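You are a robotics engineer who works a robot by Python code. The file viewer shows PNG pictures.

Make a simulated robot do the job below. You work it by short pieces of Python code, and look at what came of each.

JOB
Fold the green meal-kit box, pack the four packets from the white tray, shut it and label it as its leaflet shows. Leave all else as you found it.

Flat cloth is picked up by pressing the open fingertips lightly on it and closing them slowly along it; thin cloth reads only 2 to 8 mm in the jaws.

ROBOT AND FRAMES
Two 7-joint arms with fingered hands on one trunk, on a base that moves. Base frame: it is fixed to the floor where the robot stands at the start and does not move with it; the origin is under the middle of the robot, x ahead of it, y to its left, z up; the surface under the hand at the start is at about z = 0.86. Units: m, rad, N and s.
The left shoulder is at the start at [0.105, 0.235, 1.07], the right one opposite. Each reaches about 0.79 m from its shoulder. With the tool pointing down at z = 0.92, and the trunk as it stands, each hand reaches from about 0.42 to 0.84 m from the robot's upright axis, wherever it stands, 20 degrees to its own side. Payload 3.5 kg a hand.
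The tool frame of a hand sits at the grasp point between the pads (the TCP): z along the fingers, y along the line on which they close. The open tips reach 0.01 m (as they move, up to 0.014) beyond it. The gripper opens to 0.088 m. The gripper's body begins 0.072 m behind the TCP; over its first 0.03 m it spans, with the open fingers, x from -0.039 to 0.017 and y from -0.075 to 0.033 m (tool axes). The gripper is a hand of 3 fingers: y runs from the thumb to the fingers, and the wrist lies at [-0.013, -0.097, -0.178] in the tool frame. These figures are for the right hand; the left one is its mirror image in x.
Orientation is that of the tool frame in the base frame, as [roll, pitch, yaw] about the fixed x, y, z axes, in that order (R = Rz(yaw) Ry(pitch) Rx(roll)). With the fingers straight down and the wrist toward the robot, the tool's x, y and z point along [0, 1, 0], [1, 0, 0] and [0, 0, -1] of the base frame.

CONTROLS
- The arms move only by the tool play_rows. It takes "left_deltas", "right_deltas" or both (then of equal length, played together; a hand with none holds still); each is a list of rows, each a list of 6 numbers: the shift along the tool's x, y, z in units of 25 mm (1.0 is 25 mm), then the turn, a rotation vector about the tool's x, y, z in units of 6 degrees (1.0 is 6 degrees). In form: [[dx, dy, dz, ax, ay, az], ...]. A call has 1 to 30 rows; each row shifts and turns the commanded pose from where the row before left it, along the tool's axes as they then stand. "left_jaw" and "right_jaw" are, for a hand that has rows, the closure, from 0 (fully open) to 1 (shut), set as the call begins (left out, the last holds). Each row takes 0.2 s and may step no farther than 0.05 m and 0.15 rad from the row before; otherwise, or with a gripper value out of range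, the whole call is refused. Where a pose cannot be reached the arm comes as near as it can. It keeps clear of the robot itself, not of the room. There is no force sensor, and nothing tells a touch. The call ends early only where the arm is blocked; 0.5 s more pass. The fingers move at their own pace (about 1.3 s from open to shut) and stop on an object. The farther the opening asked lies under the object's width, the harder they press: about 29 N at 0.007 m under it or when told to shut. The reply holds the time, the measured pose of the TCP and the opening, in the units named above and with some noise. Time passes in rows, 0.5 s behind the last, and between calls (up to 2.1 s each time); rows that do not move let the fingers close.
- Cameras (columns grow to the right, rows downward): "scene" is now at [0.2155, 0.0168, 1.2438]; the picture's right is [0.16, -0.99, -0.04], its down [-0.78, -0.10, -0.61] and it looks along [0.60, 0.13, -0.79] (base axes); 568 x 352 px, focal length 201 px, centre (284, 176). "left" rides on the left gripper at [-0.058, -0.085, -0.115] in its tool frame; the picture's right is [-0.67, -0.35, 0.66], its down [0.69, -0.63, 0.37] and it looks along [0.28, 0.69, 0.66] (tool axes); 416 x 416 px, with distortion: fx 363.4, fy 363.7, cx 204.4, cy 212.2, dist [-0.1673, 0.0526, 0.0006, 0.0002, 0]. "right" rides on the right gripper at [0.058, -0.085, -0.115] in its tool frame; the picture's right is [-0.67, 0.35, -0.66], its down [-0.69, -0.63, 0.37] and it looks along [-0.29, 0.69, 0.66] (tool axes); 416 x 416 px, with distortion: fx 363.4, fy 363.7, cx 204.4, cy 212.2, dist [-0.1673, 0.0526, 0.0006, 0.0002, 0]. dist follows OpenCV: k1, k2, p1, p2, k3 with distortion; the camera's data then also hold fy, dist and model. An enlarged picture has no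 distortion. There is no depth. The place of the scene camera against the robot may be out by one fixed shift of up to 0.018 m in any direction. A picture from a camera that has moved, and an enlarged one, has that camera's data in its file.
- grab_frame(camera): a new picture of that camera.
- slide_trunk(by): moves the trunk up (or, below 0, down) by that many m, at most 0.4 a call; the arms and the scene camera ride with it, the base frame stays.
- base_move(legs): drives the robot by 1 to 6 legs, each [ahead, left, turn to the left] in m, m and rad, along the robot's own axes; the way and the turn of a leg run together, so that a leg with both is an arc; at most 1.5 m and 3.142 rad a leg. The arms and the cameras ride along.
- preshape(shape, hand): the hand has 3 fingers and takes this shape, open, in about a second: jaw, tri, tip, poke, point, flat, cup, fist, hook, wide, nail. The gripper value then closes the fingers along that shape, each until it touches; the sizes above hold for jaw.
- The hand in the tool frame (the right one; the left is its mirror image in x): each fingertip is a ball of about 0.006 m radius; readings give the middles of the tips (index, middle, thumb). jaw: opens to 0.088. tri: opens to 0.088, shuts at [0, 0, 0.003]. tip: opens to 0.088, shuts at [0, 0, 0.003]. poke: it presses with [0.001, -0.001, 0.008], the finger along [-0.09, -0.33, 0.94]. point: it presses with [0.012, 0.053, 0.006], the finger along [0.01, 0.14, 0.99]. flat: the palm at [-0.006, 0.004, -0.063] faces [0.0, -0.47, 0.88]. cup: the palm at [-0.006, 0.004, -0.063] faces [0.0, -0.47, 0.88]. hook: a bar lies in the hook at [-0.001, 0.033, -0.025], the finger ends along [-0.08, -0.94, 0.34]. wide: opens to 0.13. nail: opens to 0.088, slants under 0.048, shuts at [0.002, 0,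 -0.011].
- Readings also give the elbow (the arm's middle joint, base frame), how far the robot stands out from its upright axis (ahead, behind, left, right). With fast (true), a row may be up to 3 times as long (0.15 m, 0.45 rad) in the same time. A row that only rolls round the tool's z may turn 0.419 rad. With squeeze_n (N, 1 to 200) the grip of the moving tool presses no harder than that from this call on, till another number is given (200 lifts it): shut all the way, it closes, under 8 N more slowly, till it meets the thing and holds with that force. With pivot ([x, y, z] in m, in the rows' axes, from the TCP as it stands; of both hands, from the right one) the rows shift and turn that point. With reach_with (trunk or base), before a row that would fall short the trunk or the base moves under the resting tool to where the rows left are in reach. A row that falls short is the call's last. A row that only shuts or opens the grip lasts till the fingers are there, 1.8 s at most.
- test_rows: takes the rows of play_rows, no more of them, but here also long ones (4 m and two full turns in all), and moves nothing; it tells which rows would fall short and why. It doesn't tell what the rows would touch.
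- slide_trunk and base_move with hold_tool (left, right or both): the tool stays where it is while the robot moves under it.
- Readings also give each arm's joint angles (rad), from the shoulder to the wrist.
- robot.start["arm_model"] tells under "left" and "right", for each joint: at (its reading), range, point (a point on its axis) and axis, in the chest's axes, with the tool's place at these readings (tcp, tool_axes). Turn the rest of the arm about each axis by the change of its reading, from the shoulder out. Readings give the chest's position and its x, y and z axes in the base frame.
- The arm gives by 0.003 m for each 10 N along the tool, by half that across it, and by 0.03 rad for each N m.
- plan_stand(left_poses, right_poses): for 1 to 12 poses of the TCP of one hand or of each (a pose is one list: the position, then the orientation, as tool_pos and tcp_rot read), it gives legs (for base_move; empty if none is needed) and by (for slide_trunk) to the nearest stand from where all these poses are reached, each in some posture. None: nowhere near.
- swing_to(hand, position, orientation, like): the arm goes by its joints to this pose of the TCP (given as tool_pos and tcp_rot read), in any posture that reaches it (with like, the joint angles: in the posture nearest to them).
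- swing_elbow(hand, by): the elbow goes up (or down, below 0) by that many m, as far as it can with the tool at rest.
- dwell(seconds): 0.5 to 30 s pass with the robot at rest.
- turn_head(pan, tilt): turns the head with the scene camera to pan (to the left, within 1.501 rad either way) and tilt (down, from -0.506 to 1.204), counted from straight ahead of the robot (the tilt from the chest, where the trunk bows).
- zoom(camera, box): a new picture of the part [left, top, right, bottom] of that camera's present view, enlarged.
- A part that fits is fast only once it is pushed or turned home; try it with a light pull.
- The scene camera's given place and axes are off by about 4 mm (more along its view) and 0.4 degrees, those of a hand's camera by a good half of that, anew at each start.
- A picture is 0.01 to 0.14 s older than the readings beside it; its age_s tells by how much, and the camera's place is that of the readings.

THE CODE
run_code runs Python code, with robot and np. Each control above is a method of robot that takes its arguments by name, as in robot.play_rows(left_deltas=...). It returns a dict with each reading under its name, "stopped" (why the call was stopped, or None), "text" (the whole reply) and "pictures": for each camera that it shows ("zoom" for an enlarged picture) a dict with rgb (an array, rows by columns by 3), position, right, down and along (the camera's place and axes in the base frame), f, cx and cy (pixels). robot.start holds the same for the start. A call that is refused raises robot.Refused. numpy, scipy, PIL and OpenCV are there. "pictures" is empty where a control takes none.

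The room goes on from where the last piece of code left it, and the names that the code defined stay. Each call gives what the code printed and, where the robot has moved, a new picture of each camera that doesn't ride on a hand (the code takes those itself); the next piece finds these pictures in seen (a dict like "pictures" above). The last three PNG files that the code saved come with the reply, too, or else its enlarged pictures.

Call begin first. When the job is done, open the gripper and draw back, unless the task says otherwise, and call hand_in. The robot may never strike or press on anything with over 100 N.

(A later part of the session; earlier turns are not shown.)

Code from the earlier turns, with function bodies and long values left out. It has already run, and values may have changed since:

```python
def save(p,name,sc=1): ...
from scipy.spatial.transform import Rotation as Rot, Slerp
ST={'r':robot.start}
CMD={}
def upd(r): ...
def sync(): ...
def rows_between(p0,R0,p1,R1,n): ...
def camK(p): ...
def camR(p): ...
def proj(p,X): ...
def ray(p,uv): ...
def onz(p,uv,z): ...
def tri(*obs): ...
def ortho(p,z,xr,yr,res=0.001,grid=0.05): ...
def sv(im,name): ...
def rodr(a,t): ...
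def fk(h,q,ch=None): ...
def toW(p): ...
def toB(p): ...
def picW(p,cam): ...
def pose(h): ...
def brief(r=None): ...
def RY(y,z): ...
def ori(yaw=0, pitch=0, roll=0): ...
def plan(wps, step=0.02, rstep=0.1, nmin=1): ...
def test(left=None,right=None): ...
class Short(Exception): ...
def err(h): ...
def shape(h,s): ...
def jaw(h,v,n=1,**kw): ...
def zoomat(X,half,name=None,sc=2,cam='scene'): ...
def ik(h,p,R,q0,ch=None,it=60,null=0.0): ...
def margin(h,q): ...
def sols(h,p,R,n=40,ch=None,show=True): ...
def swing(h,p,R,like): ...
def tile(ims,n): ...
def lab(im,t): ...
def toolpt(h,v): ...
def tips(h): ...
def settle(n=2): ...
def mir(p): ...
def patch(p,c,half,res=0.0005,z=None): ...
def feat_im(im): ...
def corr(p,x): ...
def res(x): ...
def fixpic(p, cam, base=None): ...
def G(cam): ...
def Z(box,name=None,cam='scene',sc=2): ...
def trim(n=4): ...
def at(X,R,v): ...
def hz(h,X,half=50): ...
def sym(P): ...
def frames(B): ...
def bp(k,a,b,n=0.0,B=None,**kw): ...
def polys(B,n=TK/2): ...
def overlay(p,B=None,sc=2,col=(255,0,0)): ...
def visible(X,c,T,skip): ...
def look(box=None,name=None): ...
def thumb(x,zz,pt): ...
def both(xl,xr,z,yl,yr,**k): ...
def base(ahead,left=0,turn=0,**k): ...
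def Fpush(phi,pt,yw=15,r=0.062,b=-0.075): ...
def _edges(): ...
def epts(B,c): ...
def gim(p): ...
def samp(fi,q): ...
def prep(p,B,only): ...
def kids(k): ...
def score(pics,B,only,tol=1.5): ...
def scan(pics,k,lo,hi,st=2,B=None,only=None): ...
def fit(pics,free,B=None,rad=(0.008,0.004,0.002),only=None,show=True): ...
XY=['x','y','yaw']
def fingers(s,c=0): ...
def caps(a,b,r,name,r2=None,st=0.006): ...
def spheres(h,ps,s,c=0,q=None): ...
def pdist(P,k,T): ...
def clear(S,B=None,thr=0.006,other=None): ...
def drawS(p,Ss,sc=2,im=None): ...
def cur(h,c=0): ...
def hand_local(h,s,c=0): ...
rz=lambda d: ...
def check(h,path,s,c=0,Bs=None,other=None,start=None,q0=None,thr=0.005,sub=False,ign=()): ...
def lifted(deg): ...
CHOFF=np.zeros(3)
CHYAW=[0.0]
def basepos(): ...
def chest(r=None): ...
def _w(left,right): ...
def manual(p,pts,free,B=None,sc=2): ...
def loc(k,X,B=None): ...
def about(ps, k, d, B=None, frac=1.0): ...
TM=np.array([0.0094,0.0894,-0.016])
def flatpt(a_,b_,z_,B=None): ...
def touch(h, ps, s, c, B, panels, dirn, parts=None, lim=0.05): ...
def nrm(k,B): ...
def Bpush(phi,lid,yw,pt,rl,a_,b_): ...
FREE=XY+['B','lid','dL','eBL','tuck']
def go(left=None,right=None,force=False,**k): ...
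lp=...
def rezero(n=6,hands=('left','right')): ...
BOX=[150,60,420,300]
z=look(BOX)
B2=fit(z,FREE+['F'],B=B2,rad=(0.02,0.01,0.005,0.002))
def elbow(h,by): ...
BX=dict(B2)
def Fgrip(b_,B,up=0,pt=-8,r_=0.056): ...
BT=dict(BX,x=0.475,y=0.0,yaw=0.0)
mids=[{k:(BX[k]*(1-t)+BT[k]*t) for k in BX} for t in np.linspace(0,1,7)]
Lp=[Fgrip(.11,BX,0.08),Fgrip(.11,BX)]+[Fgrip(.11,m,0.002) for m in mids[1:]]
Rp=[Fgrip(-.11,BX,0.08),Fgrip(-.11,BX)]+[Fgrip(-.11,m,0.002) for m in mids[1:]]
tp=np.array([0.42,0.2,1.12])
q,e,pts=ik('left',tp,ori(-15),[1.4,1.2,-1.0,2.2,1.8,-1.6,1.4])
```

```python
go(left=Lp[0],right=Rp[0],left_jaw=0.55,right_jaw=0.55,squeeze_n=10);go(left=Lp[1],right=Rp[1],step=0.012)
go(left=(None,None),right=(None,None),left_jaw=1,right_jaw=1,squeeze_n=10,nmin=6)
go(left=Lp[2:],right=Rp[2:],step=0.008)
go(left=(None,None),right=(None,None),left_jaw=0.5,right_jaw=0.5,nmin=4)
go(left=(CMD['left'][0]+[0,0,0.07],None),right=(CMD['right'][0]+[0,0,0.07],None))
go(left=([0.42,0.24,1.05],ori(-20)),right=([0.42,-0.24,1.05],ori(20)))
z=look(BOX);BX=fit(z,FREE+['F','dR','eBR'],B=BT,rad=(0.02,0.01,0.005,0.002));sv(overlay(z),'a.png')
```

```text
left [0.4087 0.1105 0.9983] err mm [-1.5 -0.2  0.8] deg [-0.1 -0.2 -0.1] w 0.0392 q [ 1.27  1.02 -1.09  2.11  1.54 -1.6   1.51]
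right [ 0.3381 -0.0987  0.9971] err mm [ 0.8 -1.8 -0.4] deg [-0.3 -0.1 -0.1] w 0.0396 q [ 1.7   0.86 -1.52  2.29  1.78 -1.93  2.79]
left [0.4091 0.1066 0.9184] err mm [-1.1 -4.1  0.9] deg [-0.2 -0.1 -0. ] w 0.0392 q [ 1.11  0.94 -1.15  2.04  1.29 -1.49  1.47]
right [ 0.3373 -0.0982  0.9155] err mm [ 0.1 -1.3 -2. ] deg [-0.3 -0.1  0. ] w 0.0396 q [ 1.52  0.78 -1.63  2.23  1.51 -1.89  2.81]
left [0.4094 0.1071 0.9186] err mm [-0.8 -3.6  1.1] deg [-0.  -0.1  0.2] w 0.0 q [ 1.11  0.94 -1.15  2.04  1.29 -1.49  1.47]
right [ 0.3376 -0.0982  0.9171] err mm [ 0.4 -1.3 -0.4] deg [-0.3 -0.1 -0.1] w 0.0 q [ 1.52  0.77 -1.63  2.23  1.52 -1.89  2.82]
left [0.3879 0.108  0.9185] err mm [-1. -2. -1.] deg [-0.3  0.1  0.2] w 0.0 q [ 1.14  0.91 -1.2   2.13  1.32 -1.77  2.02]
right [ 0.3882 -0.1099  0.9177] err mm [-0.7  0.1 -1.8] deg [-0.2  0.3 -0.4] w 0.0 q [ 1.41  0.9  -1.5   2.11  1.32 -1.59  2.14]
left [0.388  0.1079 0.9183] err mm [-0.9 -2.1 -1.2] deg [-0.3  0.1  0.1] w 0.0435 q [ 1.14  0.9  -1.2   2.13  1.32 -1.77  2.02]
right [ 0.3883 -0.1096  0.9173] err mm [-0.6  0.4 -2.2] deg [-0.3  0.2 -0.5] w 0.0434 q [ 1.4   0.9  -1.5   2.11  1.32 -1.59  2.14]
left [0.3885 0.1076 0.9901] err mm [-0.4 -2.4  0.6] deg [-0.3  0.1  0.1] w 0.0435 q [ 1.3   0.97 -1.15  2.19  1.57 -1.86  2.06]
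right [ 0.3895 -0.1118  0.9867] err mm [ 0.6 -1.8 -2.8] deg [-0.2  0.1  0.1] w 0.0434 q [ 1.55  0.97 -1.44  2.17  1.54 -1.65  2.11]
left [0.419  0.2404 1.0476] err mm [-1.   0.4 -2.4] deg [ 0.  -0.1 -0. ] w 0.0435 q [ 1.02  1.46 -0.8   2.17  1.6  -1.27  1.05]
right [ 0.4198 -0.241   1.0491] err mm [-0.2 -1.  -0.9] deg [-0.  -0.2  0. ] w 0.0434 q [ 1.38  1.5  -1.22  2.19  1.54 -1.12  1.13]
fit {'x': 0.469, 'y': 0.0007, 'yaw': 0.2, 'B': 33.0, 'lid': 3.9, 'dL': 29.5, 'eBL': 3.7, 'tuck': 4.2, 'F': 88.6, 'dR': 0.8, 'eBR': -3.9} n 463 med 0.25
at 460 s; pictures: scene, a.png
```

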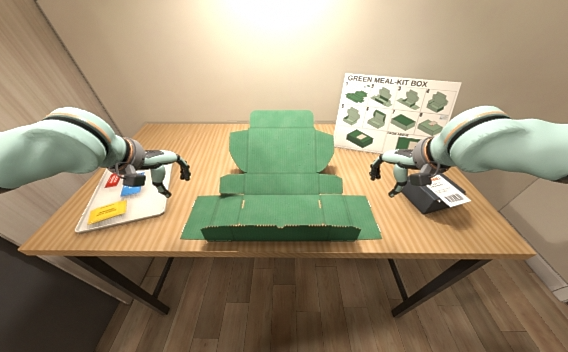

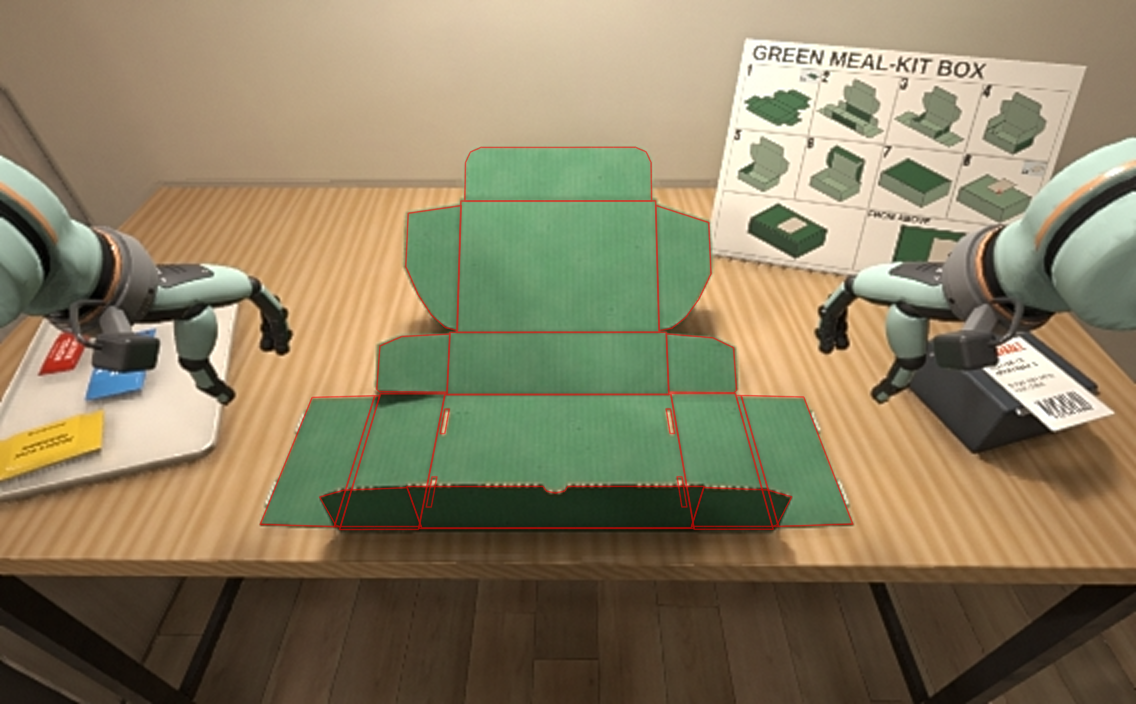

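```python
BX.update(eBR=0,dR=0,eBL=8)
def mind(S,B,panels):
    T=frames(B);return min((pdist(S[0],k,T)-S[1]).min() for k in panels)
def hor(yw,pt,rl): return Rot.from_euler('z',yw,degrees=True)*Rot.from_euler('x',rl,degrees=True)*ori(0,pt)
BO=dict(BX,B=130,lid=10,eBL=0);res_=[]
for b0 in(0.06,0.09,0.12,0.15,0.17):
    best=[]
    for a0 in np.arange(-0.06,0.021,0.01):
        for yw in(-100,-90,-80,-70,-55):
            for rl in(-30,-20,-10,0,10):
                R=hor(yw,0,rl);ps=(bp('base',a0,b0)+[0,0,0.009],R)
                if a0-0.05*abs(np.cos(np.radians(yw)))<-0.075: continue
                best.append((round(mind(spheres('left',ps,'jaw'),BO,['B','lid','tuck','dL','eBL','F','eFL']),4),round(a0,3),yw,rl))
    best.sort(reverse=True);print(b0,best[:5])
```

```text
0.06 [(np.float64(-0.0093), np.float64(-0.02), -55, -30), (np.float64(-0.0101), np.float64(0.02), -90, -30), (np.float64(-0.0103), np.float64(0.02), -100, -30), (np.float64(-0.0103), np.float64(0.01), -100, -20), (np.float64(-0.0107), np.float64(-0.01), -55, -10)]
0.09 [(np.float64(-0.0095), np.float64(0.02), -70, -30), (np.float64(-0.0101), np.float64(0.02), -90, -30), (np.float64(-0.0103), np.float64(0.02), -100, -30), (np.float64(-0.0103), np.float64(0.01), -100, -20), (np.float64(-0.011), np.float64(0.02), -100, -20)]
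0.12 [(np.float64(-0.0068), np.float64(0.0), -100, -30), (np.float64(-0.0072), np.float64(0.0), -80, -30), (np.float64(-0.0074), np.float64(0.01), -70, -30), (np.float64(-0.0074), np.float64(0.01), -90, -20), (np.float64(-0.0075), np.float64(0.02), -55, -20)]
0.15 [(np.float64(-0.0068), np.float64(0.0), -100, -30), (np.float64(-0.0074), np.float64(0.01), -70, -30), (np.float64(-0.0074), np.float64(0.01), -90, -20), (np.float64(-0.0074), np.float64(0.0), -90, -10), (np.float64(-0.0075), np.float64(0.02), -55, 0)]
0.17 [(np.float64(-0.0022), np.float64(-0.02), -55, -30), (np.float64(-0.0049), np.float64(-0.03), -55, -30), (np.float64(-0.005), np.float64(-0.01), -55, -20), (np.float64(-0.0063), np.float64(-0.03), -70, -30), (np.float64(-0.0064), np.float64(-0.02), -70, -30)]
at 460 s; pictures: none, as the robot has not moved
```

```python
def tipv(h,s,i,c=0):
    v=fingers(s,c)[2+3*i].copy()
    if h=='left': v[0]*=-1
    return v
for h,sg,n_ in(('left',1,'L'),('right',-1,'R')):
  pans=['B','lid','tuck','d'+n_,'eB'+n_,'F','eF'+n_]
  for s,pts_,b0s in(('jaw',(0,),(0.17,0.19,0.21,0.23)),('point',(0,15,25),(0.08,0.11,0.14)),('poke',(15,30),(0.11,0.14,0.17)),('flat',(0,10),(0.03,0.07,0.11))):
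    for b0 in b0s:
        best=[]
        for a0 in np.arange(-0.05,0.041,0.015):
            for yw in(-100,-85,-70,-55):
                for rl in(-30,-15,0):
                  for pt in pts_:
                    R=hor(sg*yw,pt,sg*rl);X=bp('base',a0,sg*b0)+[0,0,0.008]
                    ps=(X,R) if s=='jaw' else at(X,R,tipv(h,s,1 if s=='flat' else 0))
                    S=spheres(h,ps,s);m=~np.isin(S[2],['idx3','mid3','th3','idx2','mid2'])
                    best.append((round(float(min(mind(S,BO,pans),(S[0][m,2]-S[1][m]).min()-0.865)),4),round(float(a0),3),yw,rl,pt))
        best.sort(reverse=True);print(h,s,b0,best[:3])
```

```text
left jaw 0.17 [(-0.0019, -0.02, -55, -30, 0), (-0.0054, -0.005, -55, -15, 0), (-0.0061, -0.035, -55, -30, 0)]
left jaw 0.19 [(0.0091, -0.035, -55, -30, 0), (0.0064, -0.05, -55, -30, 0), (0.0036, -0.02, -70, -30, 0)]
left jaw 0.21 [(0.012, -0.02, -70, -15, 0), (0.012, -0.035, -55, -15, 0), (0.0118, -0.05, -55, -15, 0)]
left jaw 0.23 [(0.0125, 0.01, -100, 0, 0), (0.0125, -0.005, -70, 0, 0), (0.0125, -0.005, -85, 0, 0)]
left point 0.08 [(0.0018, -0.035, -70, 0, 25), (-0.0005, -0.035, -70, -15, 25), (-0.0005, -0.05, -70, -15, 25)]
left point 0.11 [(0.0037, -0.035, -70, 0, 25), (0.0023, -0.05, -85, 0, 25), (0.0005, -0.035, -55, -15, 15)]
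left point 0.14 [(0.0074, 0.01, -70, 0, 15), (0.0073, -0.005, -55, -30, 0), (0.0073, -0.02, -55, -30, 0)]
left poke 0.11 [(-0.0044, -0.05, -55, -15, 30), (-0.0047, -0.035, -55, 0, 30), (-0.0064, -0.05, -55, -30, 30)]
left poke 0.14 [(-0.0006, -0.005, -55, -30, 30), (-0.003, -0.005, -70, -30, 30), (-0.0048, 0.025, -100, 0, 30)]
left poke 0.17 [(0.0152, -0.02, -55, -30, 30), (0.0152, -0.035, -55, -30, 30), (0.0151, -0.02, -70, -30, 30)]
left flat 0.03 [(-0.0062, -0.035, -70, -30, 10), (-0.0075, -0.05, -55, 0, 10), (-0.0077, 0.04, -100, -30, 0)]
left flat 0.07 [(0.0049, -0.005, -55, -30, 10), (0.001, -0.02, -70, -15, 10), (-0.0001, -0.02, -70, -30, 10)]
left flat 0.11 [(0.0146, -0.02, -85, -30, 10), (0.0135, -0.02, -70, -30, 10), (0.0134, -0.005, -85, -15, 10)]
right jaw 0.17 [(0.0001, -0.05, -70, 0, 0), (-0.0002, -0.05, -55, 0, 0), (-0.0004, -0.05, -55, -15, 0)]
right jaw 0.19 [(0.0104, -0.035, -55, -30, 0), (0.0104, -0.05, -55, -30, 0), (0.0076, -0.05, -55, -15, 0)]
right jaw 0.21 [(0.0125, -0.05, -55, 0, 0), (0.0125, -0.05, -70, 0, 0), (0.0125, -0.05, -85, 0, 0)]
right jaw 0.23 [(0.0125, 0.01, -100, 0, 0), (0.0125, -0.005, -70, 0, 0), (0.0125, -0.005, -85, 0, 0)]
right point 0.08 [(0.0085, -0.035, -70, 0, 15), (0.006, -0.005, -55, -15, 15), (0.006, -0.02, -55, -15, 15)]
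right point 0.11 [(0.0119, -0.005, -55, 0, 15), (0.0119, -0.035, -70, 0, 15), (0.0119, -0.05, -85, 0, 15)]
right point 0.14 [(0.0147, -0.035, -55, -15, 0), (0.0132, -0.05, -70, -15, 0), (0.0119, 0.01, -55, 0, 15)]
right poke 0.11 [(0.0124, -0.05, -85, 0, 30), (0.0106, -0.05, -70, -30, 30), (0.0085, -0.035, -70, 0, 30)]
right poke 0.14 [(0.0124, -0.05, -85, 0, 30), (0.0113, -0.05, -70, -30, 30), (0.011, -0.035, -70, 0, 30)]
right poke 0.17 [(0.0152, -0.02, -55, -30, 30), (0.0152, -0.02, -70, -30, 30), (0.0152, -0.035, -55, -30, 30)]
right flat 0.03 [(0.0006, 0.01, -55, -30, 10), (-0.0019, -0.035, -70, -30, 10), (-0.0023, -0.02, -70, -15, 10)]
right flat 0.07 [(0.0169, -0.005, -70, -15, 10), (0.0153, 0.025, -55, -30, 10), (0.0153, -0.005, -70, -30, 10)]
right flat 0.11 [(0.0195, -0.005, -55, -30, 0), (0.0191, -0.02, -70, -30, 0), (0.0176, 0.04, -55, -15, 10)]
at 460 s; pictures: none, as the robot has not moved
```

```python
PT=tipv('right','point',0)
def Bpush2(phi,roll,yw=100,pt=25,a_=.178,b_=-.10,lid=3):
    B=dict(BX,B=phi,lid=lid,eBL=0);R=Rot.from_euler('z',B['yaw'],degrees=True)*Rot.from_euler('y',roll,degrees=True)*ori(yw,pt)
    return touch('right',at(bp('lid',a_,b_,-0.008,B=B),R,PT),'point',0,B,['lid'],nrm('lid',B),('idx3',),0.02),B
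holdA=(bp('base',-0.005,0.02)+[0,0,0.009],ori(-72))
for off,yw in(([0.06,-0.03,0],12),([0.08,-0.03,0],15)):
    CHOFF[:]=off;CHYAW[0]=yw
    seq=[Bpush2(f,rl,yw_) for f,rl,yw_ in((33,52,98),(45,43,98),(60,30,98),(75,15,98),(88,3,98),(100,-5,98),(115,-12,95),(130,-18,92))]
    w0=seq[0][0];pre=[(w0[0]+[-0.02,-0.17,0.08],ori(70,20)),(w0[0]+[0.0,-0.11,0.0],w0[1])]
    check('right',pre+[s[0] for s in seq],'point',0,[BX,BX]+[s[1] for s in seq],ign=('idx3:lid',),thr=0.004)
    check('left',[holdA],'jaw',0,dict(BX,B=100,lid=5),ign=(':base','table'))
CHOFF[:]=0;CHYAW[0]=0
```

```text
r 0 ok m 0.00 q4 1.25 {}
r 1 IKERR 0.332 m 0.00 q4 0.03 {'elbow:table': -50, 'forearm:table': -52, 'upper:table': -4, 'forearm:printer': -10, 'wrist:leaflet': -11}
r 2 IKERR 0.706 m 0.00 q4 0.41 {'elbow:base': -1, 'forearm:base': -51, 'elbow:F': -9, 'upper:F': -4, 'idx1:lid': 2, 'idx2:lid': 0, 'idx1:dR': 3, 'idx2:dR': 3, 'th2:dR': 1, 'th3:dR': 0, 'elbow:table': 2, 'forearm:table': -52}
r 3 IKERR 0.747 m 0.00 q4 0.03 {'forearm:base': -47, 'elbow:F': -17, 'forearm:F': 1, 'upper:F': -1, 'idx1:lid': 4, 'idx2:lid': 1, 'th2:dR': 2, 'th3:dR': 1, 'forearm:table': -52}
r 4 IKERR 0.778 m 0.00 q4 0.39 {'forearm:base': -41, 'elbow:F': 0, 'idx2:lid': 1, 'th2:dR': 2, 'th3:dR': 1, 'forearm:table': -52}
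r 5 IKERR 0.648 m 0.00 q4 0.30 {'forearm:lid': -26, 'idx2:lid': 1, 'forearm:tuck': -23, 'forearm:dR': -29, 'th2:dR': 2, 'th3:dR': 1}
r 6 IKERR 0.611 m 0.00 q4 0.40 {'forearm:lid': -31, 'idx2:lid': 1, 'elbow:tuck': 0, 'forearm:tuck': -35, 'forearm:dR': -26, 'th2:dR': 2, 'th3:dR': 1}
r 7 IKERR 0.355 m 0.00 q4 1.38 {'idx2:lid': 3, 'elbow:tuck': -1, 'forearm:tuck': -1, 'th2:dR': 3, 'th3:dR': 2}
r 8 IKERR 0.312 m 0.00 q4 1.51 {'idx2:lid': 4, 'th2:dR': 2, 'th3:dR': 1}
r 9 IKERR 0.272 m 0.00 q4 1.76 {'th2:dR': 0, 'th3:dR': 1}
l 0 ok m 0.89 q4 1.52 {'forearm:dL': 5}
r 0 ok m 0.00 q4 1.40 {}
r 1 IKERR 0.393 m 0.00 q4 0.43 {'elbow:IR': -37, 'upper:IR': -40, 'elbow:table': -53, 'forearm:table': -52, 'upper:table': -47, 'wrist:leaflet': -11}
r 2 IKERR 0.717 m 0.00 q4 0.03 {'elbow:base': -5, 'forearm:base': -50, 'elbow:F': -25, 'upper:F': -16, 'idx1:lid': 2, 'idx2:lid': 0, 'idx1:dR': 3, 'idx2:dR': 3, 'th2:dR': 1, 'th3:dR': 0, 'elbow:table': -2, 'forearm:table': -52}
r 3 IKERR 0.741 m 0.00 q4 0.39 {'forearm:base': -46, 'elbow:F': 3, 'idx1:lid': 4, 'idx2:lid': 1, 'th2:dR': 2, 'th3:dR': 1, 'forearm:table': -52}
r 4 IKERR 0.785 m 0.00 q4 0.03 {'forearm:base': -46, 'elbow:F': -15, 'forearm:F': -6, 'idx2:lid': 1, 'th2:dR': 2, 'th3:dR': 1, 'forearm:table': -52}
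r 5 IKERR 0.840 m 0.00 q4 0.03 {'forearm:base': -49, 'elbow:F': -14, 'forearm:F': 1, 'idx2:lid': 1, 'th2:dR': 2, 'th3:dR': 1, 'forearm:table': -52}
r 6 IKERR 0.877 m 0.00 q4 0.03 {'elbow:base': -7, 'forearm:base': -51, 'elbow:F': -33, 'forearm:F': 0, 'upper:F': -16, 'idx2:lid': 1, 'th2:dR': 2, 'th3:dR': 1, 'elbow:table': -4, 'forearm:table': -52}
r 7 IKERR 0.890 m 0.00 q4 0.03 {'elbow:base': -31, 'forearm:base': -50, 'elbow:F': -53, 'forearm:F': -6, 'upper:F': -37, 'idx2:lid': 3, 'th2:dR': 3, 'th3:dR': 2, 'elbow:table': -28, 'forearm:table': -52}
r 8 IKERR 0.925 m 0.00 q4 0.03 {'elbow:base': -50, 'forearm:base': -50, 'elbow:F': -44, 'forearm:F': -21, 'upper:F': -26, 'idx2:lid': 4, 'th2:dR': 2, 'th3:dR': 1, 'elbow:table': -49, 'forearm:table': -52}
r 9 IKERR 0.233 m 0.00 q4 1.86 {'th2:dR': 0, 'th3:dR': 1}
l 0 ok m 0.86 q4 1.56 {'forearm:dL': 5}
at 460 s; pictures: none, as the robot has not moved
```

```python
def Bpush(phi,lid,yw,pt,rl,a_,b_,dL=35):
    B=dict(BX,B=phi,lid=lid,dL=dL,eBL=0);R=Rot.from_euler('z',B['yaw'],degrees=True)*Rot.from_euler('y',-rl,degrees=True)*ori(yw,pt)
    return touch('left',at(bp('lid',a_,b_,-0.01,B=B),R,TM),'flat',0,B,['lid'],nrm('lid',B),('idx','mid'),0.03),B
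def mkseq(): return [Bpush(*x) for x in((33,4,-85,30,10,.215,.09),(45,4,-88,33,18,.21,.09),(60,4,-90,33,28,.205,.09),(75,4,-92,33,38,.2,.09),(88,4,-92,33,45,.2,.09),(100,4,-92,30,50,.2,.09),(115,6,-90,27,52,.2,.09),(130,8,-88,24,54,.2,.09))]
holdA=(bp('base',-0.005,-0.01)+[0,0,0.009],ori(72))
Rh=hor(62,15,0);holdB=at(bp('base',-0.02,-0.10)+[0,0,0.008],Rh,PT)
for off,yw in(([0.09,0.03,0],-12),([0.11,0.03,-0.0],-12)):
    CHOFF[:]=off;CHYAW[0]=yw
    seq=mkseq()
    w0=seq[0][0];pre=[(w0[0]+[-0.03,0.15,0.10],ori(-65,15)),(w0[0]+[-0.008,0.11,0.0],w0[1]),(w0[0]+[0,0,-0.004],w0[1])]
    check('left',pre+[s[0] for s in seq],'flat',0,[BX]*3+[s[1] for s in seq],ign=('idx3:lid','idx2:lid','mid2:lid','mid3:lid'),thr=0.004,q0=[1.2,1.2,-.8,1.9,2,-1.3,.3],start=pre[0])
    check('right',[holdA],'jaw',0,dict(BX,B=100,lid=5),ign=(':base','table'),thr=0.02)
    check('right',[holdB],'point',0,dict(BX,B=130,lid=10),ign=(':base','table'),thr=0.02)
CHOFF[:]=0;CHYAW[0]=0
```

```text
l 0 ok m 0.38 q4 1.33 {}
l 1 ok m 0.11 q4 0.52 {'cam:tray': -5}
l 2 ok m 0.29 q4 0.79 {'th3:B': 2, 'idx1:dL': 3, 'idx2:dL': 2, 'th3:dL': -1}
l 3 ok m 0.29 q4 0.81 {'idx1:lid': 3, 'mid1:lid': 4, 'idx1:dL': 1, 'idx2:dL': 0, 'mid1:dL': 3, 'mid2:dL': 3, 'th3:dL': -2}
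l 4 ok m 0.27 q4 0.92 {'th3:B': 3, 'th3:eBL': 4, 'idx1:dL': 3, 'idx2:dL': 0, 'th3:dL': -1}
l 5 ok m 0.33 q4 1.14 {'th3:B': 3, 'th3:eBL': 2, 'idx1:dL': 3, 'idx2:dL': 0, 'th3:dL': -2}
l 6 ok m 0.40 q4 1.34 {'th3:B': 4, 'th2:eBL': 3, 'th3:eBL': 2, 'idx1:dL': 4, 'idx2:dL': 0, 'th3:dL': -2}
l 7 ok m 0.45 q4 1.49 {'idx2:dL': 0, 'th3:dL': -4}
l 8 ok m 0.57 q4 1.67 {'idx1:dL': 4, 'idx2:dL': 0, 'th3:dL': -6}
l 9 ok m 0.66 q4 1.85 {'idx1:dL': 4, 'idx2:dL': 0, 'th2:dL': 0, 'th3:dL': -6}
l 10 ok m 0.52 q4 2.00 {'idx1:dL': 4, 'idx2:dL': 0, 'th2:dL': -3, 'th3:dL': -6}
r 0 ok m 0.86 q4 1.65 {'forearm:lid': 10, 'wrist:lid': 16, 'forearm:tuck': 19, 'forearm:dR': 12, 'wrist:dR': 18}
r 0 ok m 0.63 q4 1.88 {'palm:eFR': 18, 'th1:eFR': 14, 'mid1:SR': 14, 'mid2:SR': 12, 'mid3:SR': 12, 'th2:SR': 16, 'th3:SR': 16, 'palm:dR': 17}
l 0 ok m 0.37 q4 1.43 {}
l 1 ok m 0.12 q4 0.76 {'cam:tray': -5}
l 2 ok m 0.31 q4 0.97 {'th3:B': 2, 'idx1:dL': 3, 'idx2:dL': 2, 'th3:dL': -1}
l 3 ok m 0.32 q4 0.98 {'idx1:lid': 3, 'mid1:lid': 4, 'idx1:dL': 1, 'idx2:dL': 0, 'mid1:dL': 3, 'mid2:dL': 3, 'th3:dL': -2}
l 4 ok m 0.30 q4 1.07 {'th3:B': 3, 'th3:eBL': 4, 'idx1:dL': 3, 'idx2:dL': 0, 'th3:dL': -1}
l 5 ok m 0.36 q4 1.26 {'th3:B': 3, 'th3:eBL': 2, 'idx1:dL': 3, 'idx2:dL': 0, 'th3:dL': -2}
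l 6 ok m 0.42 q4 1.44 {'th3:B': 4, 'th2:eBL': 3, 'th3:eBL': 2, 'idx1:dL': 4, 'idx2:dL': 0, 'th3:dL': -2}
l 7 ok m 0.48 q4 1.59 {'idx2:dL': 0, 'th3:dL': -4}
l 8 ok m 0.60 q4 1.76 {'idx1:dL': 4, 'idx2:dL': 0, 'th3:dL': -6}
l 9 ok m 0.59 q4 1.93 {'idx1:dL': 4, 'idx2:dL': 0, 'th2:dL': 0, 'th3:dL': -6}
l 10 ok m 0.45 q4 2.06 {'idx1:dL': 4, 'idx2:dL': 0, 'th2:dL': -3, 'th3:dL': -6}
r 0 ok m 0.77 q4 1.74 {'forearm:lid': 10, 'wrist:lid': 16, 'forearm:tuck': 19, 'forearm:dR': 12, 'wrist:dR': 18}
r 0 ok m 0.56 q4 1.96 {'palm:eFR': 18, 'th1:eFR': 14, 'mid1:SR': 14, 'mid2:SR': 12, 'mid3:SR': 12, 'th2:SR': 16, 'th3:SR': 16, 'palm:dR': 17}
at 460 s; pictures: none, as the robot has not moved
```

```python
go(right=([0.42,-0.17,1.05],ori(40)),left=([0.40,0.24,1.05],ori(-40)),right_jaw=0,left_jaw=0,squeeze_n=30)
shape('left','flat')
base(0.10,0.03,0);base(0,0,-0.21);upd(robot.turn_head(pan=0.15,tilt=0.6))
BOX=[150,30,450,320]
z=look(BOX);BX=fit(z,XY+['B','lid','F','dL'],rad=(0.01,0.005,0.002))
def mkseq(): return [Bpush(*x) for x in((33,4,-85,28,8,.222,.095),(45,4,-88,33,18,.22,.092),(60,4,-90,33,29,.218,.092),(75,4,-92,33,40,.217,.092),(88,4,-92,33,48,.216,.092),(100,4,-92,30,53,.216,.092),(115,6,-90,27,56,.216,.092),(130,8,-88,24,58,.216,.092))]
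seq=mkseq();w0=seq[0][0];t0=w0[0]+w0[1].apply(TM)
pre=[at(t0+[-0.03,0.14,0.10],ori(-70,15),TM),at(t0+[-0.005,0.10,0.0],ori(-82,22),TM),at(t0+[0,0.04,-0.006],ori(-85,25),TM),(w0[0]+[0,0,-0.004],w0[1])]
holdA=(bp('base',-0.005,-0.0)+[0,0,0.009],hor(72,0,0))
check('left',pre+[s[0] for s in seq],'flat',0,[BX]*4+[s[1] for s in seq],ign=('idx3:lid','idx2:lid','mid2:lid','mid3:lid'),thr=0.004,sub=False);print(test(left=pre+[s[0] for s in seq]))
print(test(right=[(holdA[0]+[0,0,0.1],holdA[1]),holdA]))
```

```text
left [0.3999 0.238  1.0502] err mm [-0.1 -2.   0.2] deg [ 0.   0.3 -0.2] w 0.0805 q [ 0.93  1.5  -0.7   2.13  1.85 -1.15  0.51]
right [ 0.4193 -0.1701  1.0492] err mm [-0.7 -0.1 -0.8] deg [ 0.1  0.1 -0.2] w 0.0866 q [ 1.4   1.33 -1.2   2.12  1.66 -1.07  0.81]
left flat [[-0.0096, 0.079, -0.0186], [0.0086, 0.087, -0.0144], [-0.042, 0.044, -0.0383]] 0.0806
base at [0.0564 0.019 ] 0.003 None
base at [0.0512 0.0169] -0.206 None
fit {'x': 0.4689, 'y': 0.0007, 'yaw': 0.2, 'B': 31.4, 'lid': 6.2, 'F': 89.5, 'dL': 32.4} n 454 med 0.55
l 0 ok m 0.27 q4 1.46 {}
l 1 ok m 0.21 q4 0.83 {}
l 2 ok m 0.23 q4 0.77 {}
l 3 ok m 0.31 q4 0.87 {'idx1:dL': 4, 'idx2:dL': 1, 'th3:dL': -1}
l 4 ok m 0.31 q4 0.89 {'idx1:dL': 3, 'idx2:dL': 0, 'th3:dL': -1}
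l 5 ok m 0.27 q4 0.97 {'idx1:dL': 3, 'idx2:dL': 0, 'th3:dL': -1}
l 6 ok m 0.33 q4 1.20 {'idx1:dL': 4, 'idx2:dL': 0, 'th3:dL': -1}
l 7 ok m 0.40 q4 1.41 {'idx2:dL': 0, 'th3:dL': -1}
l 8 ok m 0.46 q4 1.58 {'idx2:dL': 0, 'idx3:dL': 4, 'th3:dL': -2}
l 9 ok m 0.58 q4 1.76 {'idx2:dL': 0, 'idx3:dL': 4, 'th3:dL': -5}
l 10 ok m 0.57 q4 1.95 {'idx2:dL': 0, 'th2:dL': 2, 'th3:dL': -6}
l 11 ok m 0.43 q4 2.08 {'idx2:dL': 0, 'th2:dL': -2, 'th3:dL': -6}
every row is in reach
left fingertips at the last pose, as now bent (base frame): [[0.614, 0.149, 0.961], [0.622, 0.137, 0.977], [0.61, 0.189, 0.942]]
every row is in reach
right fingertips at the last pose, as now bent (base frame): [[0.598, 0.098, 0.867], [0.612, 0.091, 0.867], [0.546, 0.015, 0.869]]
at 469 s; pictures: scene, 589_zoom.png
```

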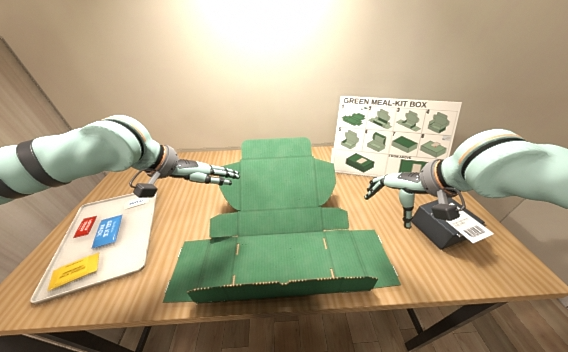

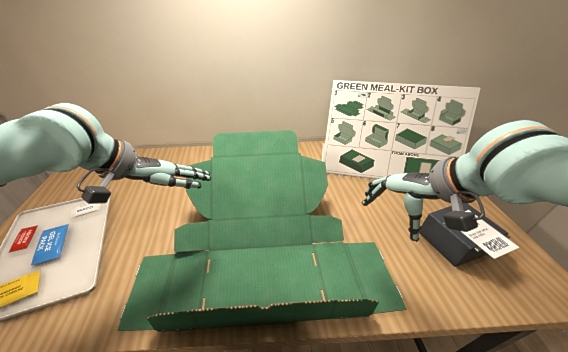

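```python
go(left=pre[0],right=(holdA[0]+[0,0,0.11],holdA[1]));go(right=(holdA[0]+[0,0,0.01],None));go(right=(holdA[0]+[0,0,-0.0095],None),step=0.005)
go(left=pre[1]);go(left=pre[2:],step=0.008)
z=look(BOX);save(z,'a.png',2)
go(left=[s[0] for s in seq[:4]],step=0.007,rstep=0.06)
z=look(BOX);B2=fit(z,FREE,B=seq[3][1],rad=(0.025,0.01,0.005,0.002));sv(overlay(z,B2),'b.png')
print(clear(cur('right'),dict(B2,B=100,lid=5),0.02))
```

```text
left [0.6119 0.3109 0.984 ] err mm [ 0.5  0.4 -0.4] deg [-0.2  0.1  0.1] w 0.0 q [ 0.46  1.39 -0.38  1.48  2.56 -1.22 -0.82]
right [ 0.4642 -0.0008  0.978 ] err mm [ 0.2 -1.4 -2.5] deg [-0.  -0.1 -0.1] w 0.0866 q [ 1.42  0.64 -1.27  1.84  1.7  -1.04  0.3 ]
right [0.4615 0.0003 0.8781] err mm [-2.4 -0.4 -2.4] deg [-0.1  0.1 -0. ] w 0.0866 q [ 1.23  0.55 -1.35  1.72  1.5  -0.93  0.19]
right [0.4624 0.0006 0.8689] err mm [-1.6 -0.1  7.9] deg [ 1.4 -0.9 -0. ] w 0.0799 q [ 1.2   0.54 -1.34  1.7   1.47 -0.89  0.15]
left [0.6537 0.2695 0.875 ] err mm [ 0.4 -1.8  0.3] deg [-0.4  0.1 -0.1] w 0.0 q [ 0.7   0.91 -0.4   0.82  2.57 -1.61 -1.14]
left [0.67   0.1668 0.8618] err mm [-0.4  0.   0.5] deg [ 0.1 -0.  -0.1] w 0.0 q [ 0.72  0.72 -0.37  0.89  2.44 -1.43 -1.3 ]
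left [0.6375 0.1583 0.9338] err mm [-0.2 -1.6  0.7] deg [0.  0.  0.2] w 0.0 q [ 0.45  0.77 -0.14  1.42  2.33 -1.3  -1.63]
fit {'x': 0.4691, 'y': 0.001, 'yaw': 0.3, 'B': 66.9, 'lid': 15.6, 'dL': 31.4, 'eBL': 13.1, 'tuck': -4.4} n 356 med 0.47
{'idx2:base': 14, 'idx3:base': 2, 'mid2:base': 15, 'mid3:base': 1, 'th2:base': 15, 'th3:base': 0, 'forearm:lid': 15, 'forearm:dR': 19, 'idx2:table': 17, 'idx3:table': 5, 'mid2:table': 18, 'mid3:table': 4, 'th2:table': 18, 'th3:table': 3}
at 486 s; pictures: scene, a.png, b.png
```

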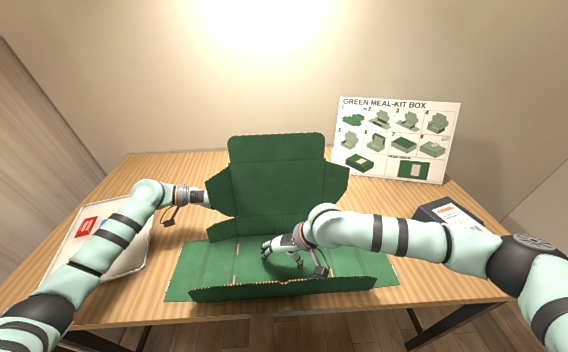

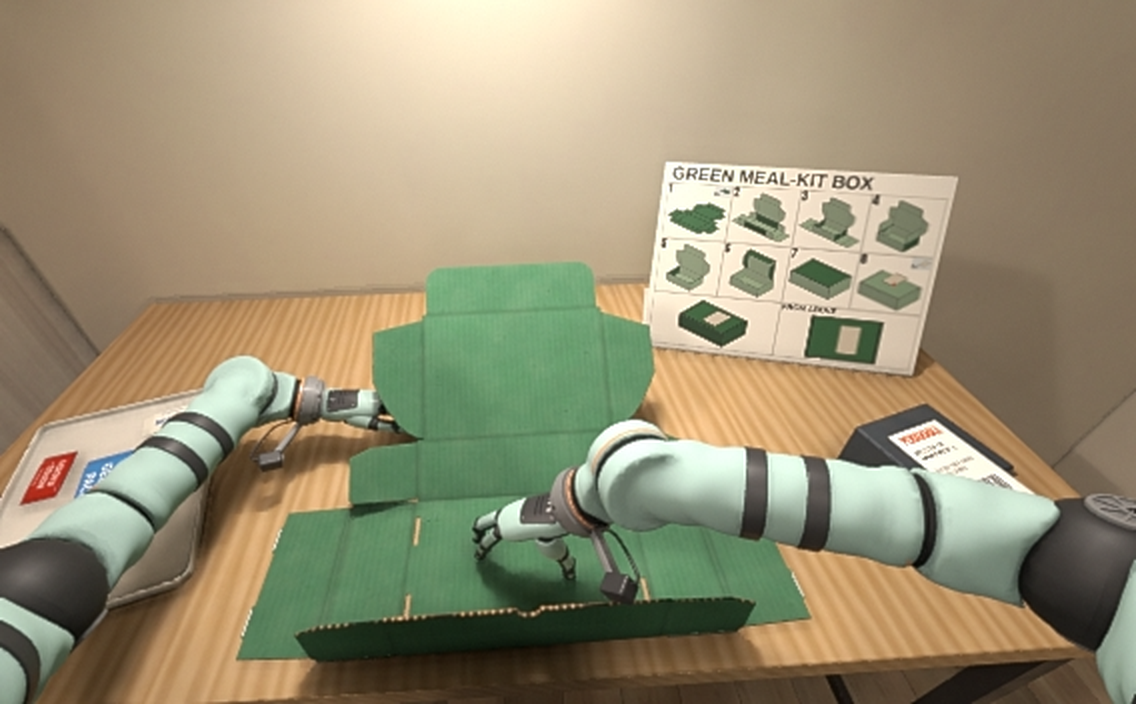

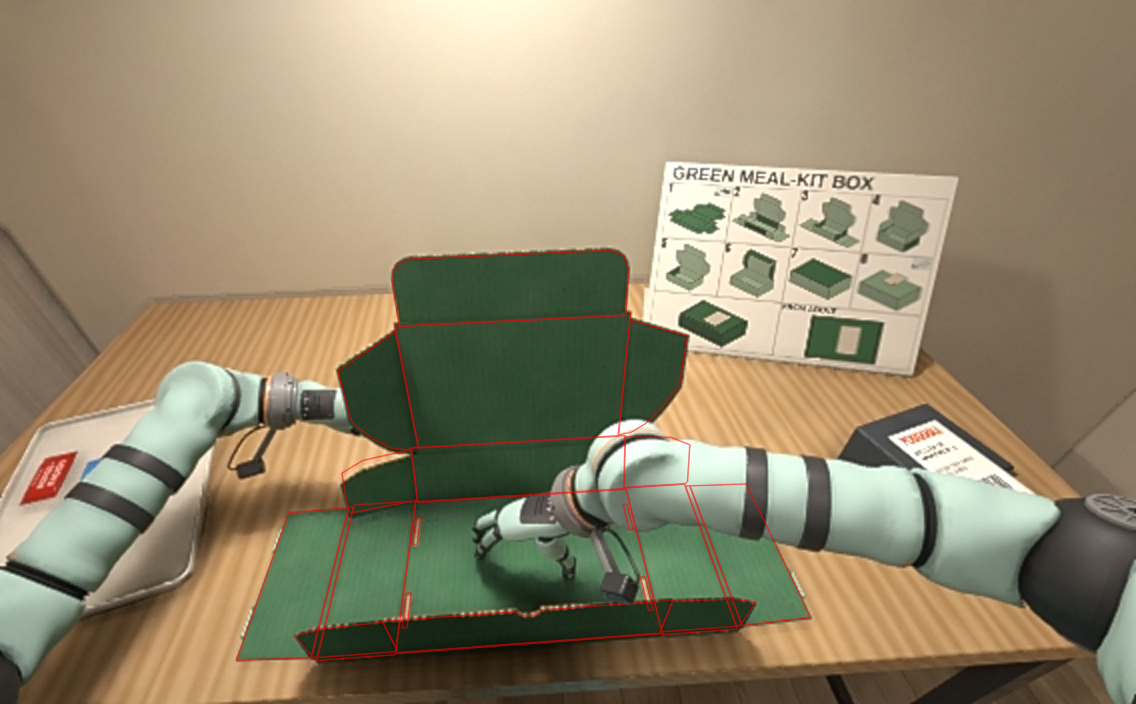

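```python
def multi(z,free,B,cams=('left','right'),rad=(0.012,0.006,0.003,0.002),starts=()):
    pics=[z]+[G(c) for c in cams];best=None
    for d in [{}]+list(starts):
        Bn=fit(pics,free,B={k:B[k]+d.get(k,0) for k in B},rad=rad,show=False);s=score(pics,Bn,None,0.7)
        if best is None or s>best[0]: best=(s,Bn)
    print('multi',{k:round(best[1][k],4 if k in('x','y','z') else 1) for k in free},'score %.1f'%best[0]);return best[1],pics
ST2=({'B':8,'lid':-11},{'B':-6,'lid':8})
B2,pics=multi(z,FREE,B2,starts=ST2)
go(left=[s[0] for s in seq[4:6]],step=0.007,rstep=0.06)
z=look(BOX);B2,pics=multi(z,FREE,seq[5][1],starts=ST2);sv(overlay(z,B2),'a.png');sv(tile([overlay(p,B2) for p in pics[1:]],2),'b.png')
```

```text
multi {'x': 0.4691, 'y': -0.0001, 'yaw': 0.2, 'B': 75.5, 'lid': 3.9, 'dL': 32.6, 'eBL': 17.8, 'tuck': 1.4} score 22.2
left [0.5937 0.1619 0.9533] err mm [ 1.2 -1.  -0.1] deg [-0.1  0.1  0. ] w 0.0 q [ 0.22  0.77 -0.02  1.76  2.15 -1.13 -1.72]
multi {'x': 0.4694, 'y': 0.0004, 'yaw': 0.2, 'B': 96.6, 'lid': 4.9, 'dL': 55.1, 'eBL': 17.4, 'tuck': 10.0} score 22.6
at 493 s; pictures: scene, a.png, b.png
```

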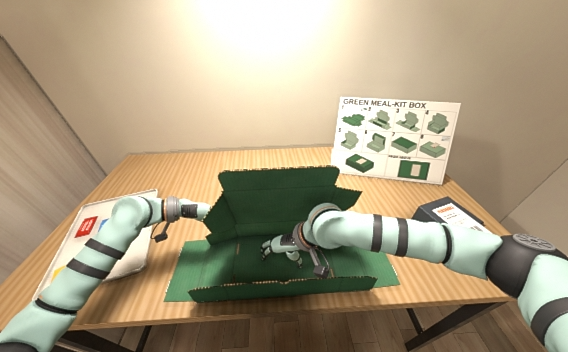

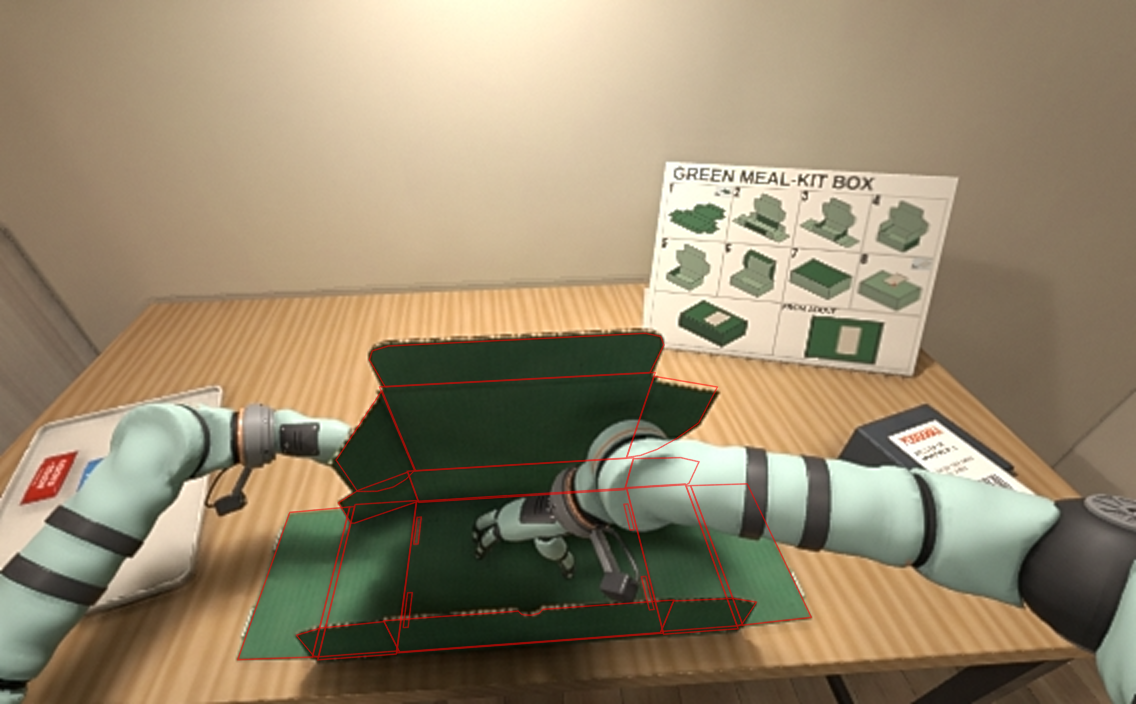

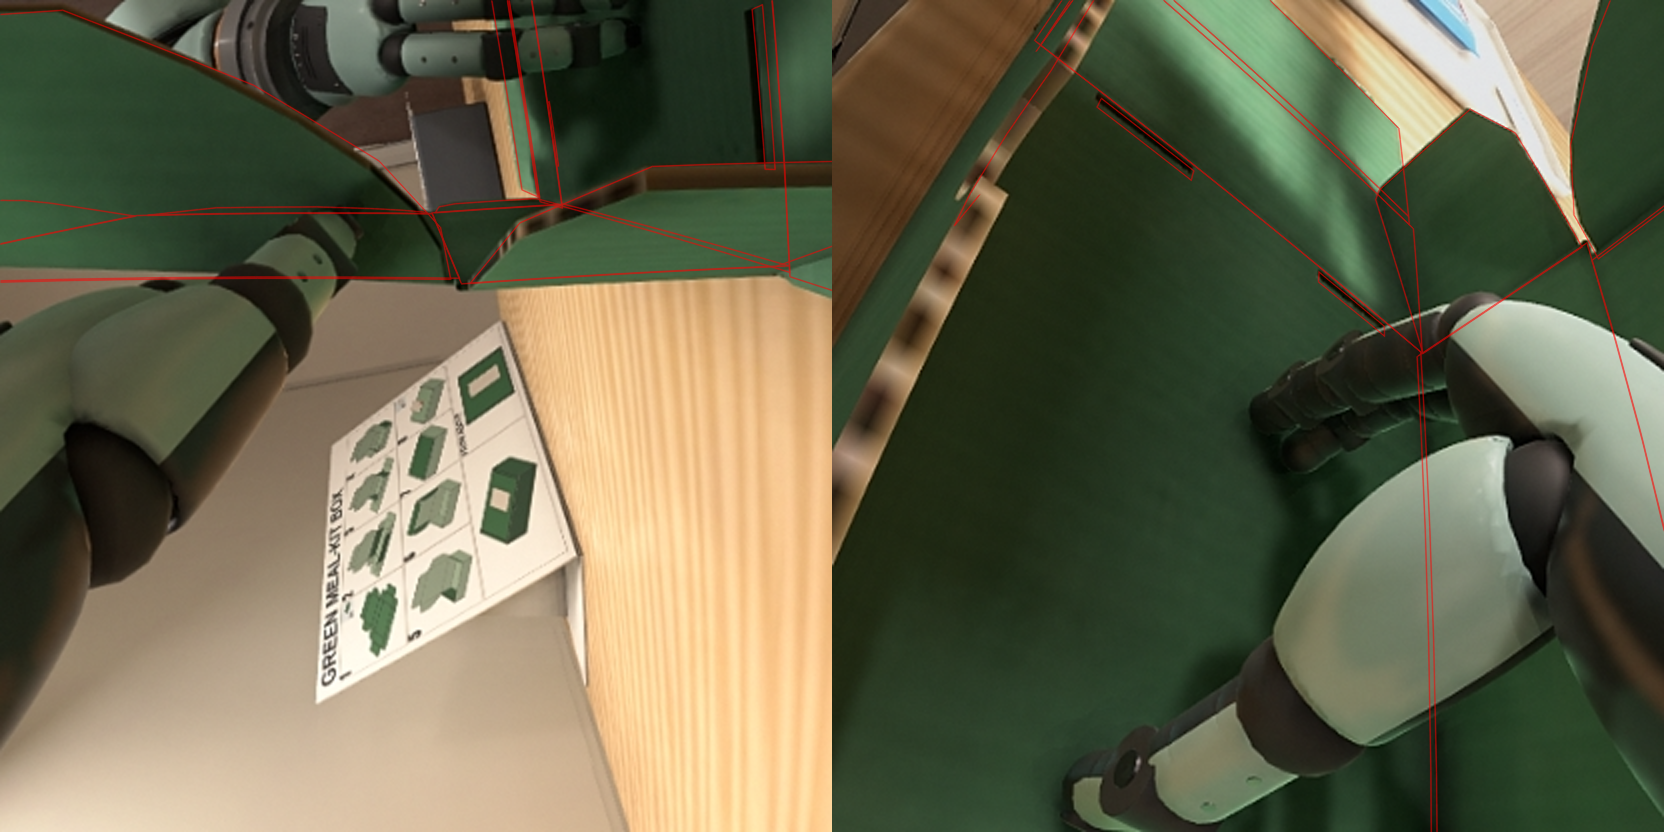

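```python
go(left=[seq[4][0],seq[3][0],seq[2][0]],step=0.008,rstep=0.07)
go(right=(holdA[0]+[0,0,0.10],None));go(right=(np.array([0.44,-0.14,1.0]),ori(62,10)))
shape('right','point');settle(4);print(ST['r']['right_fingertips'])
z=look(BOX);B2,pics=multi(z,FREE,dict(B2,B=62,lid=5,tuck=2,dL=40),starts=ST2);sv(overlay(z,B2),'a.png')
Rh=hor(62,15,0);hb=lambda z_:at(flatpt(-0.015,-0.095,z_,B2),Rh,PT)
check('right',[hb(0.96),hb(0.88),hb(0.863)],'point',0,B2,sub=True,thr=0.01);print(clear(spheres('right',hb(0.868),'point'),dict(B2,B=130,lid=12,tuck=5),0.02))
```

```text
left [0.6561 0.161  0.9122] err mm [0.7 1.4 1.5] deg [0.  0.  0.2] w 0.0 q [ 0.55  0.75 -0.2   1.21  2.4  -1.37 -1.53]
right [0.4618 0.0012 0.9705] err mm [-2.2  0.5  0. ] deg [-0.2  0.1  0. ] w 0.0834 q [ 1.4   0.63 -1.28  1.83  1.68 -1.04  0.3 ]
right [ 0.4389 -0.1386  0.9987] err mm [-1.1  1.4 -1.3] deg [0.2 0.2 0. ] w 0.0834 q [ 1.16  1.16 -1.1   2.14  1.74 -0.82  0.11]
right point [[0.011, 0.0549, -0.0006], [-0.008, -0.006, -0.0459], [0.0166, 0.0273, -0.0237]] 0.0
[[0.0116, 0.0536, -0.0003], [-0.0077, -0.0063, -0.0477], [0.0149, 0.0264, -0.0223]]
multi {'x': 0.4691, 'y': 0.0008, 'yaw': 0.3, 'B': 68.1, 'lid': -6.1, 'dL': 31.5, 'eBL': 13.8, 'tuck': 8.8} score 31.6
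r 0 ok m 0.45 q4 2.07 {}
r 1 ok m 0.59 q4 1.92 {}
r 2 ok m 0.63 q4 1.88 {'idx2:base': 7, 'idx3:base': -6, 'mid1:base': 8, 'mid2:base': 8, 'th2:base': 10, 'th3:base': 9, 'mid1:SR': 7, 'mid2:SR': 5, 'mid3:SR': 6, 'th2:SR': 10, 'idx2:table': 10, 'idx3:table': -3, 'mid2:table': 8, 'mid3:table': 9}
{'idx2:base': 12, 'idx3:base': -1, 'mid1:base': 13, 'mid2:base': 13, 'th2:base': 15, 'th3:base': 14, 'disc:eFR': 19, 'palm:eFR': 18, 'th1:eFR': 18, 'mid1:SR': 12, 'mid2:SR': 10, 'mid3:SR': 11, 'th2:SR': 15, 'th3:SR': 16, 'disc:dR': 17, 'mid1:dR': 16, 'palm:dR': 12, 'idx2:table': 15, 'idx3:table': 2, 'mid1:table': 15, 'mid2:table': 13, 'mid3:table': 14, 'th2:table': 18, 'th3:table': 17}
at 505 s; pictures: scene, a.png
```

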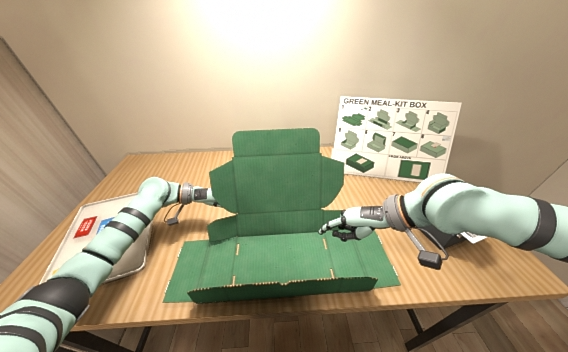

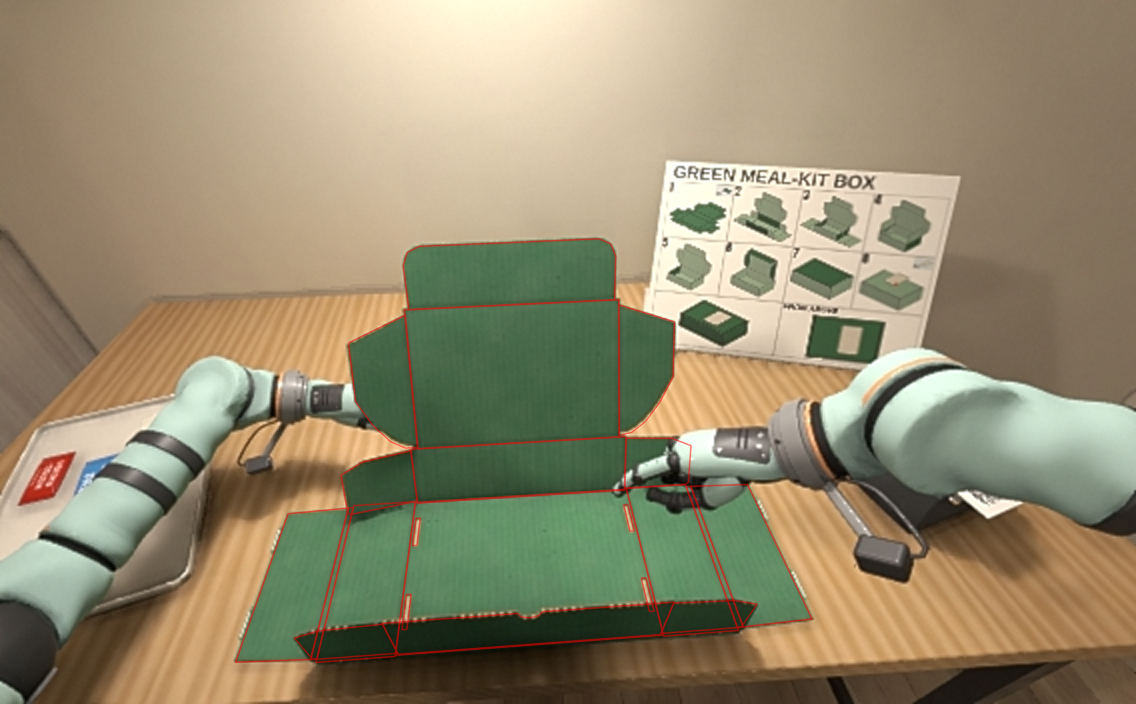

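```python
go(right=[hb(0.96),hb(0.88)]);go(right=hb(0.860),step=0.005);print(ST['r']['right_fingertips'][0],tips('right')[0])
go(left=[s[0] for s in seq[3:7]],step=0.007,rstep=0.06)
z=look(BOX);B2,pics=multi(z,FREE,dict(seq[6][1],dL=55,eBL=5),starts=ST2);sv(overlay(z,B2),'a.png');sv(tile([overlay(p,B2) for p in pics[1:]],2),'b.png')
```

```text
right [ 0.4396 -0.1439  0.8633] err mm [-1.2  1.8 -1.8] deg [-0.3  0.3  0.2] w 0.0 q [ 0.84  1.01 -1.15  1.94  1.57 -0.56 -0.27]
right [ 0.4405 -0.1458  0.8485] err mm [-0.3 -0.1  3.4] deg [ 1.1 -0.3  0.2] w 0.0 q [ 0.8   0.99 -1.15  1.9   1.61 -0.52 -0.38]
[0.0118, 0.0573, -0.0022] [ 0.4555 -0.0922  0.8665]
left [0.5564 0.1649 0.9548] err mm [-0.9 -0.5  2.9] deg [ 0.2 -0.  -0.1] w 0.0 q [ 0.06  0.76  0.02  1.96  2.02 -1.   -1.71]
multi {'x': 0.4636, 'y': 0.0013, 'yaw': 1.9, 'B': 115.4, 'lid': 2.0, 'dL': 52.1, 'eBL': 11.5, 'tuck': 1.7} score 16.5
at 513 s; pictures: scene, a.png, b.png
```

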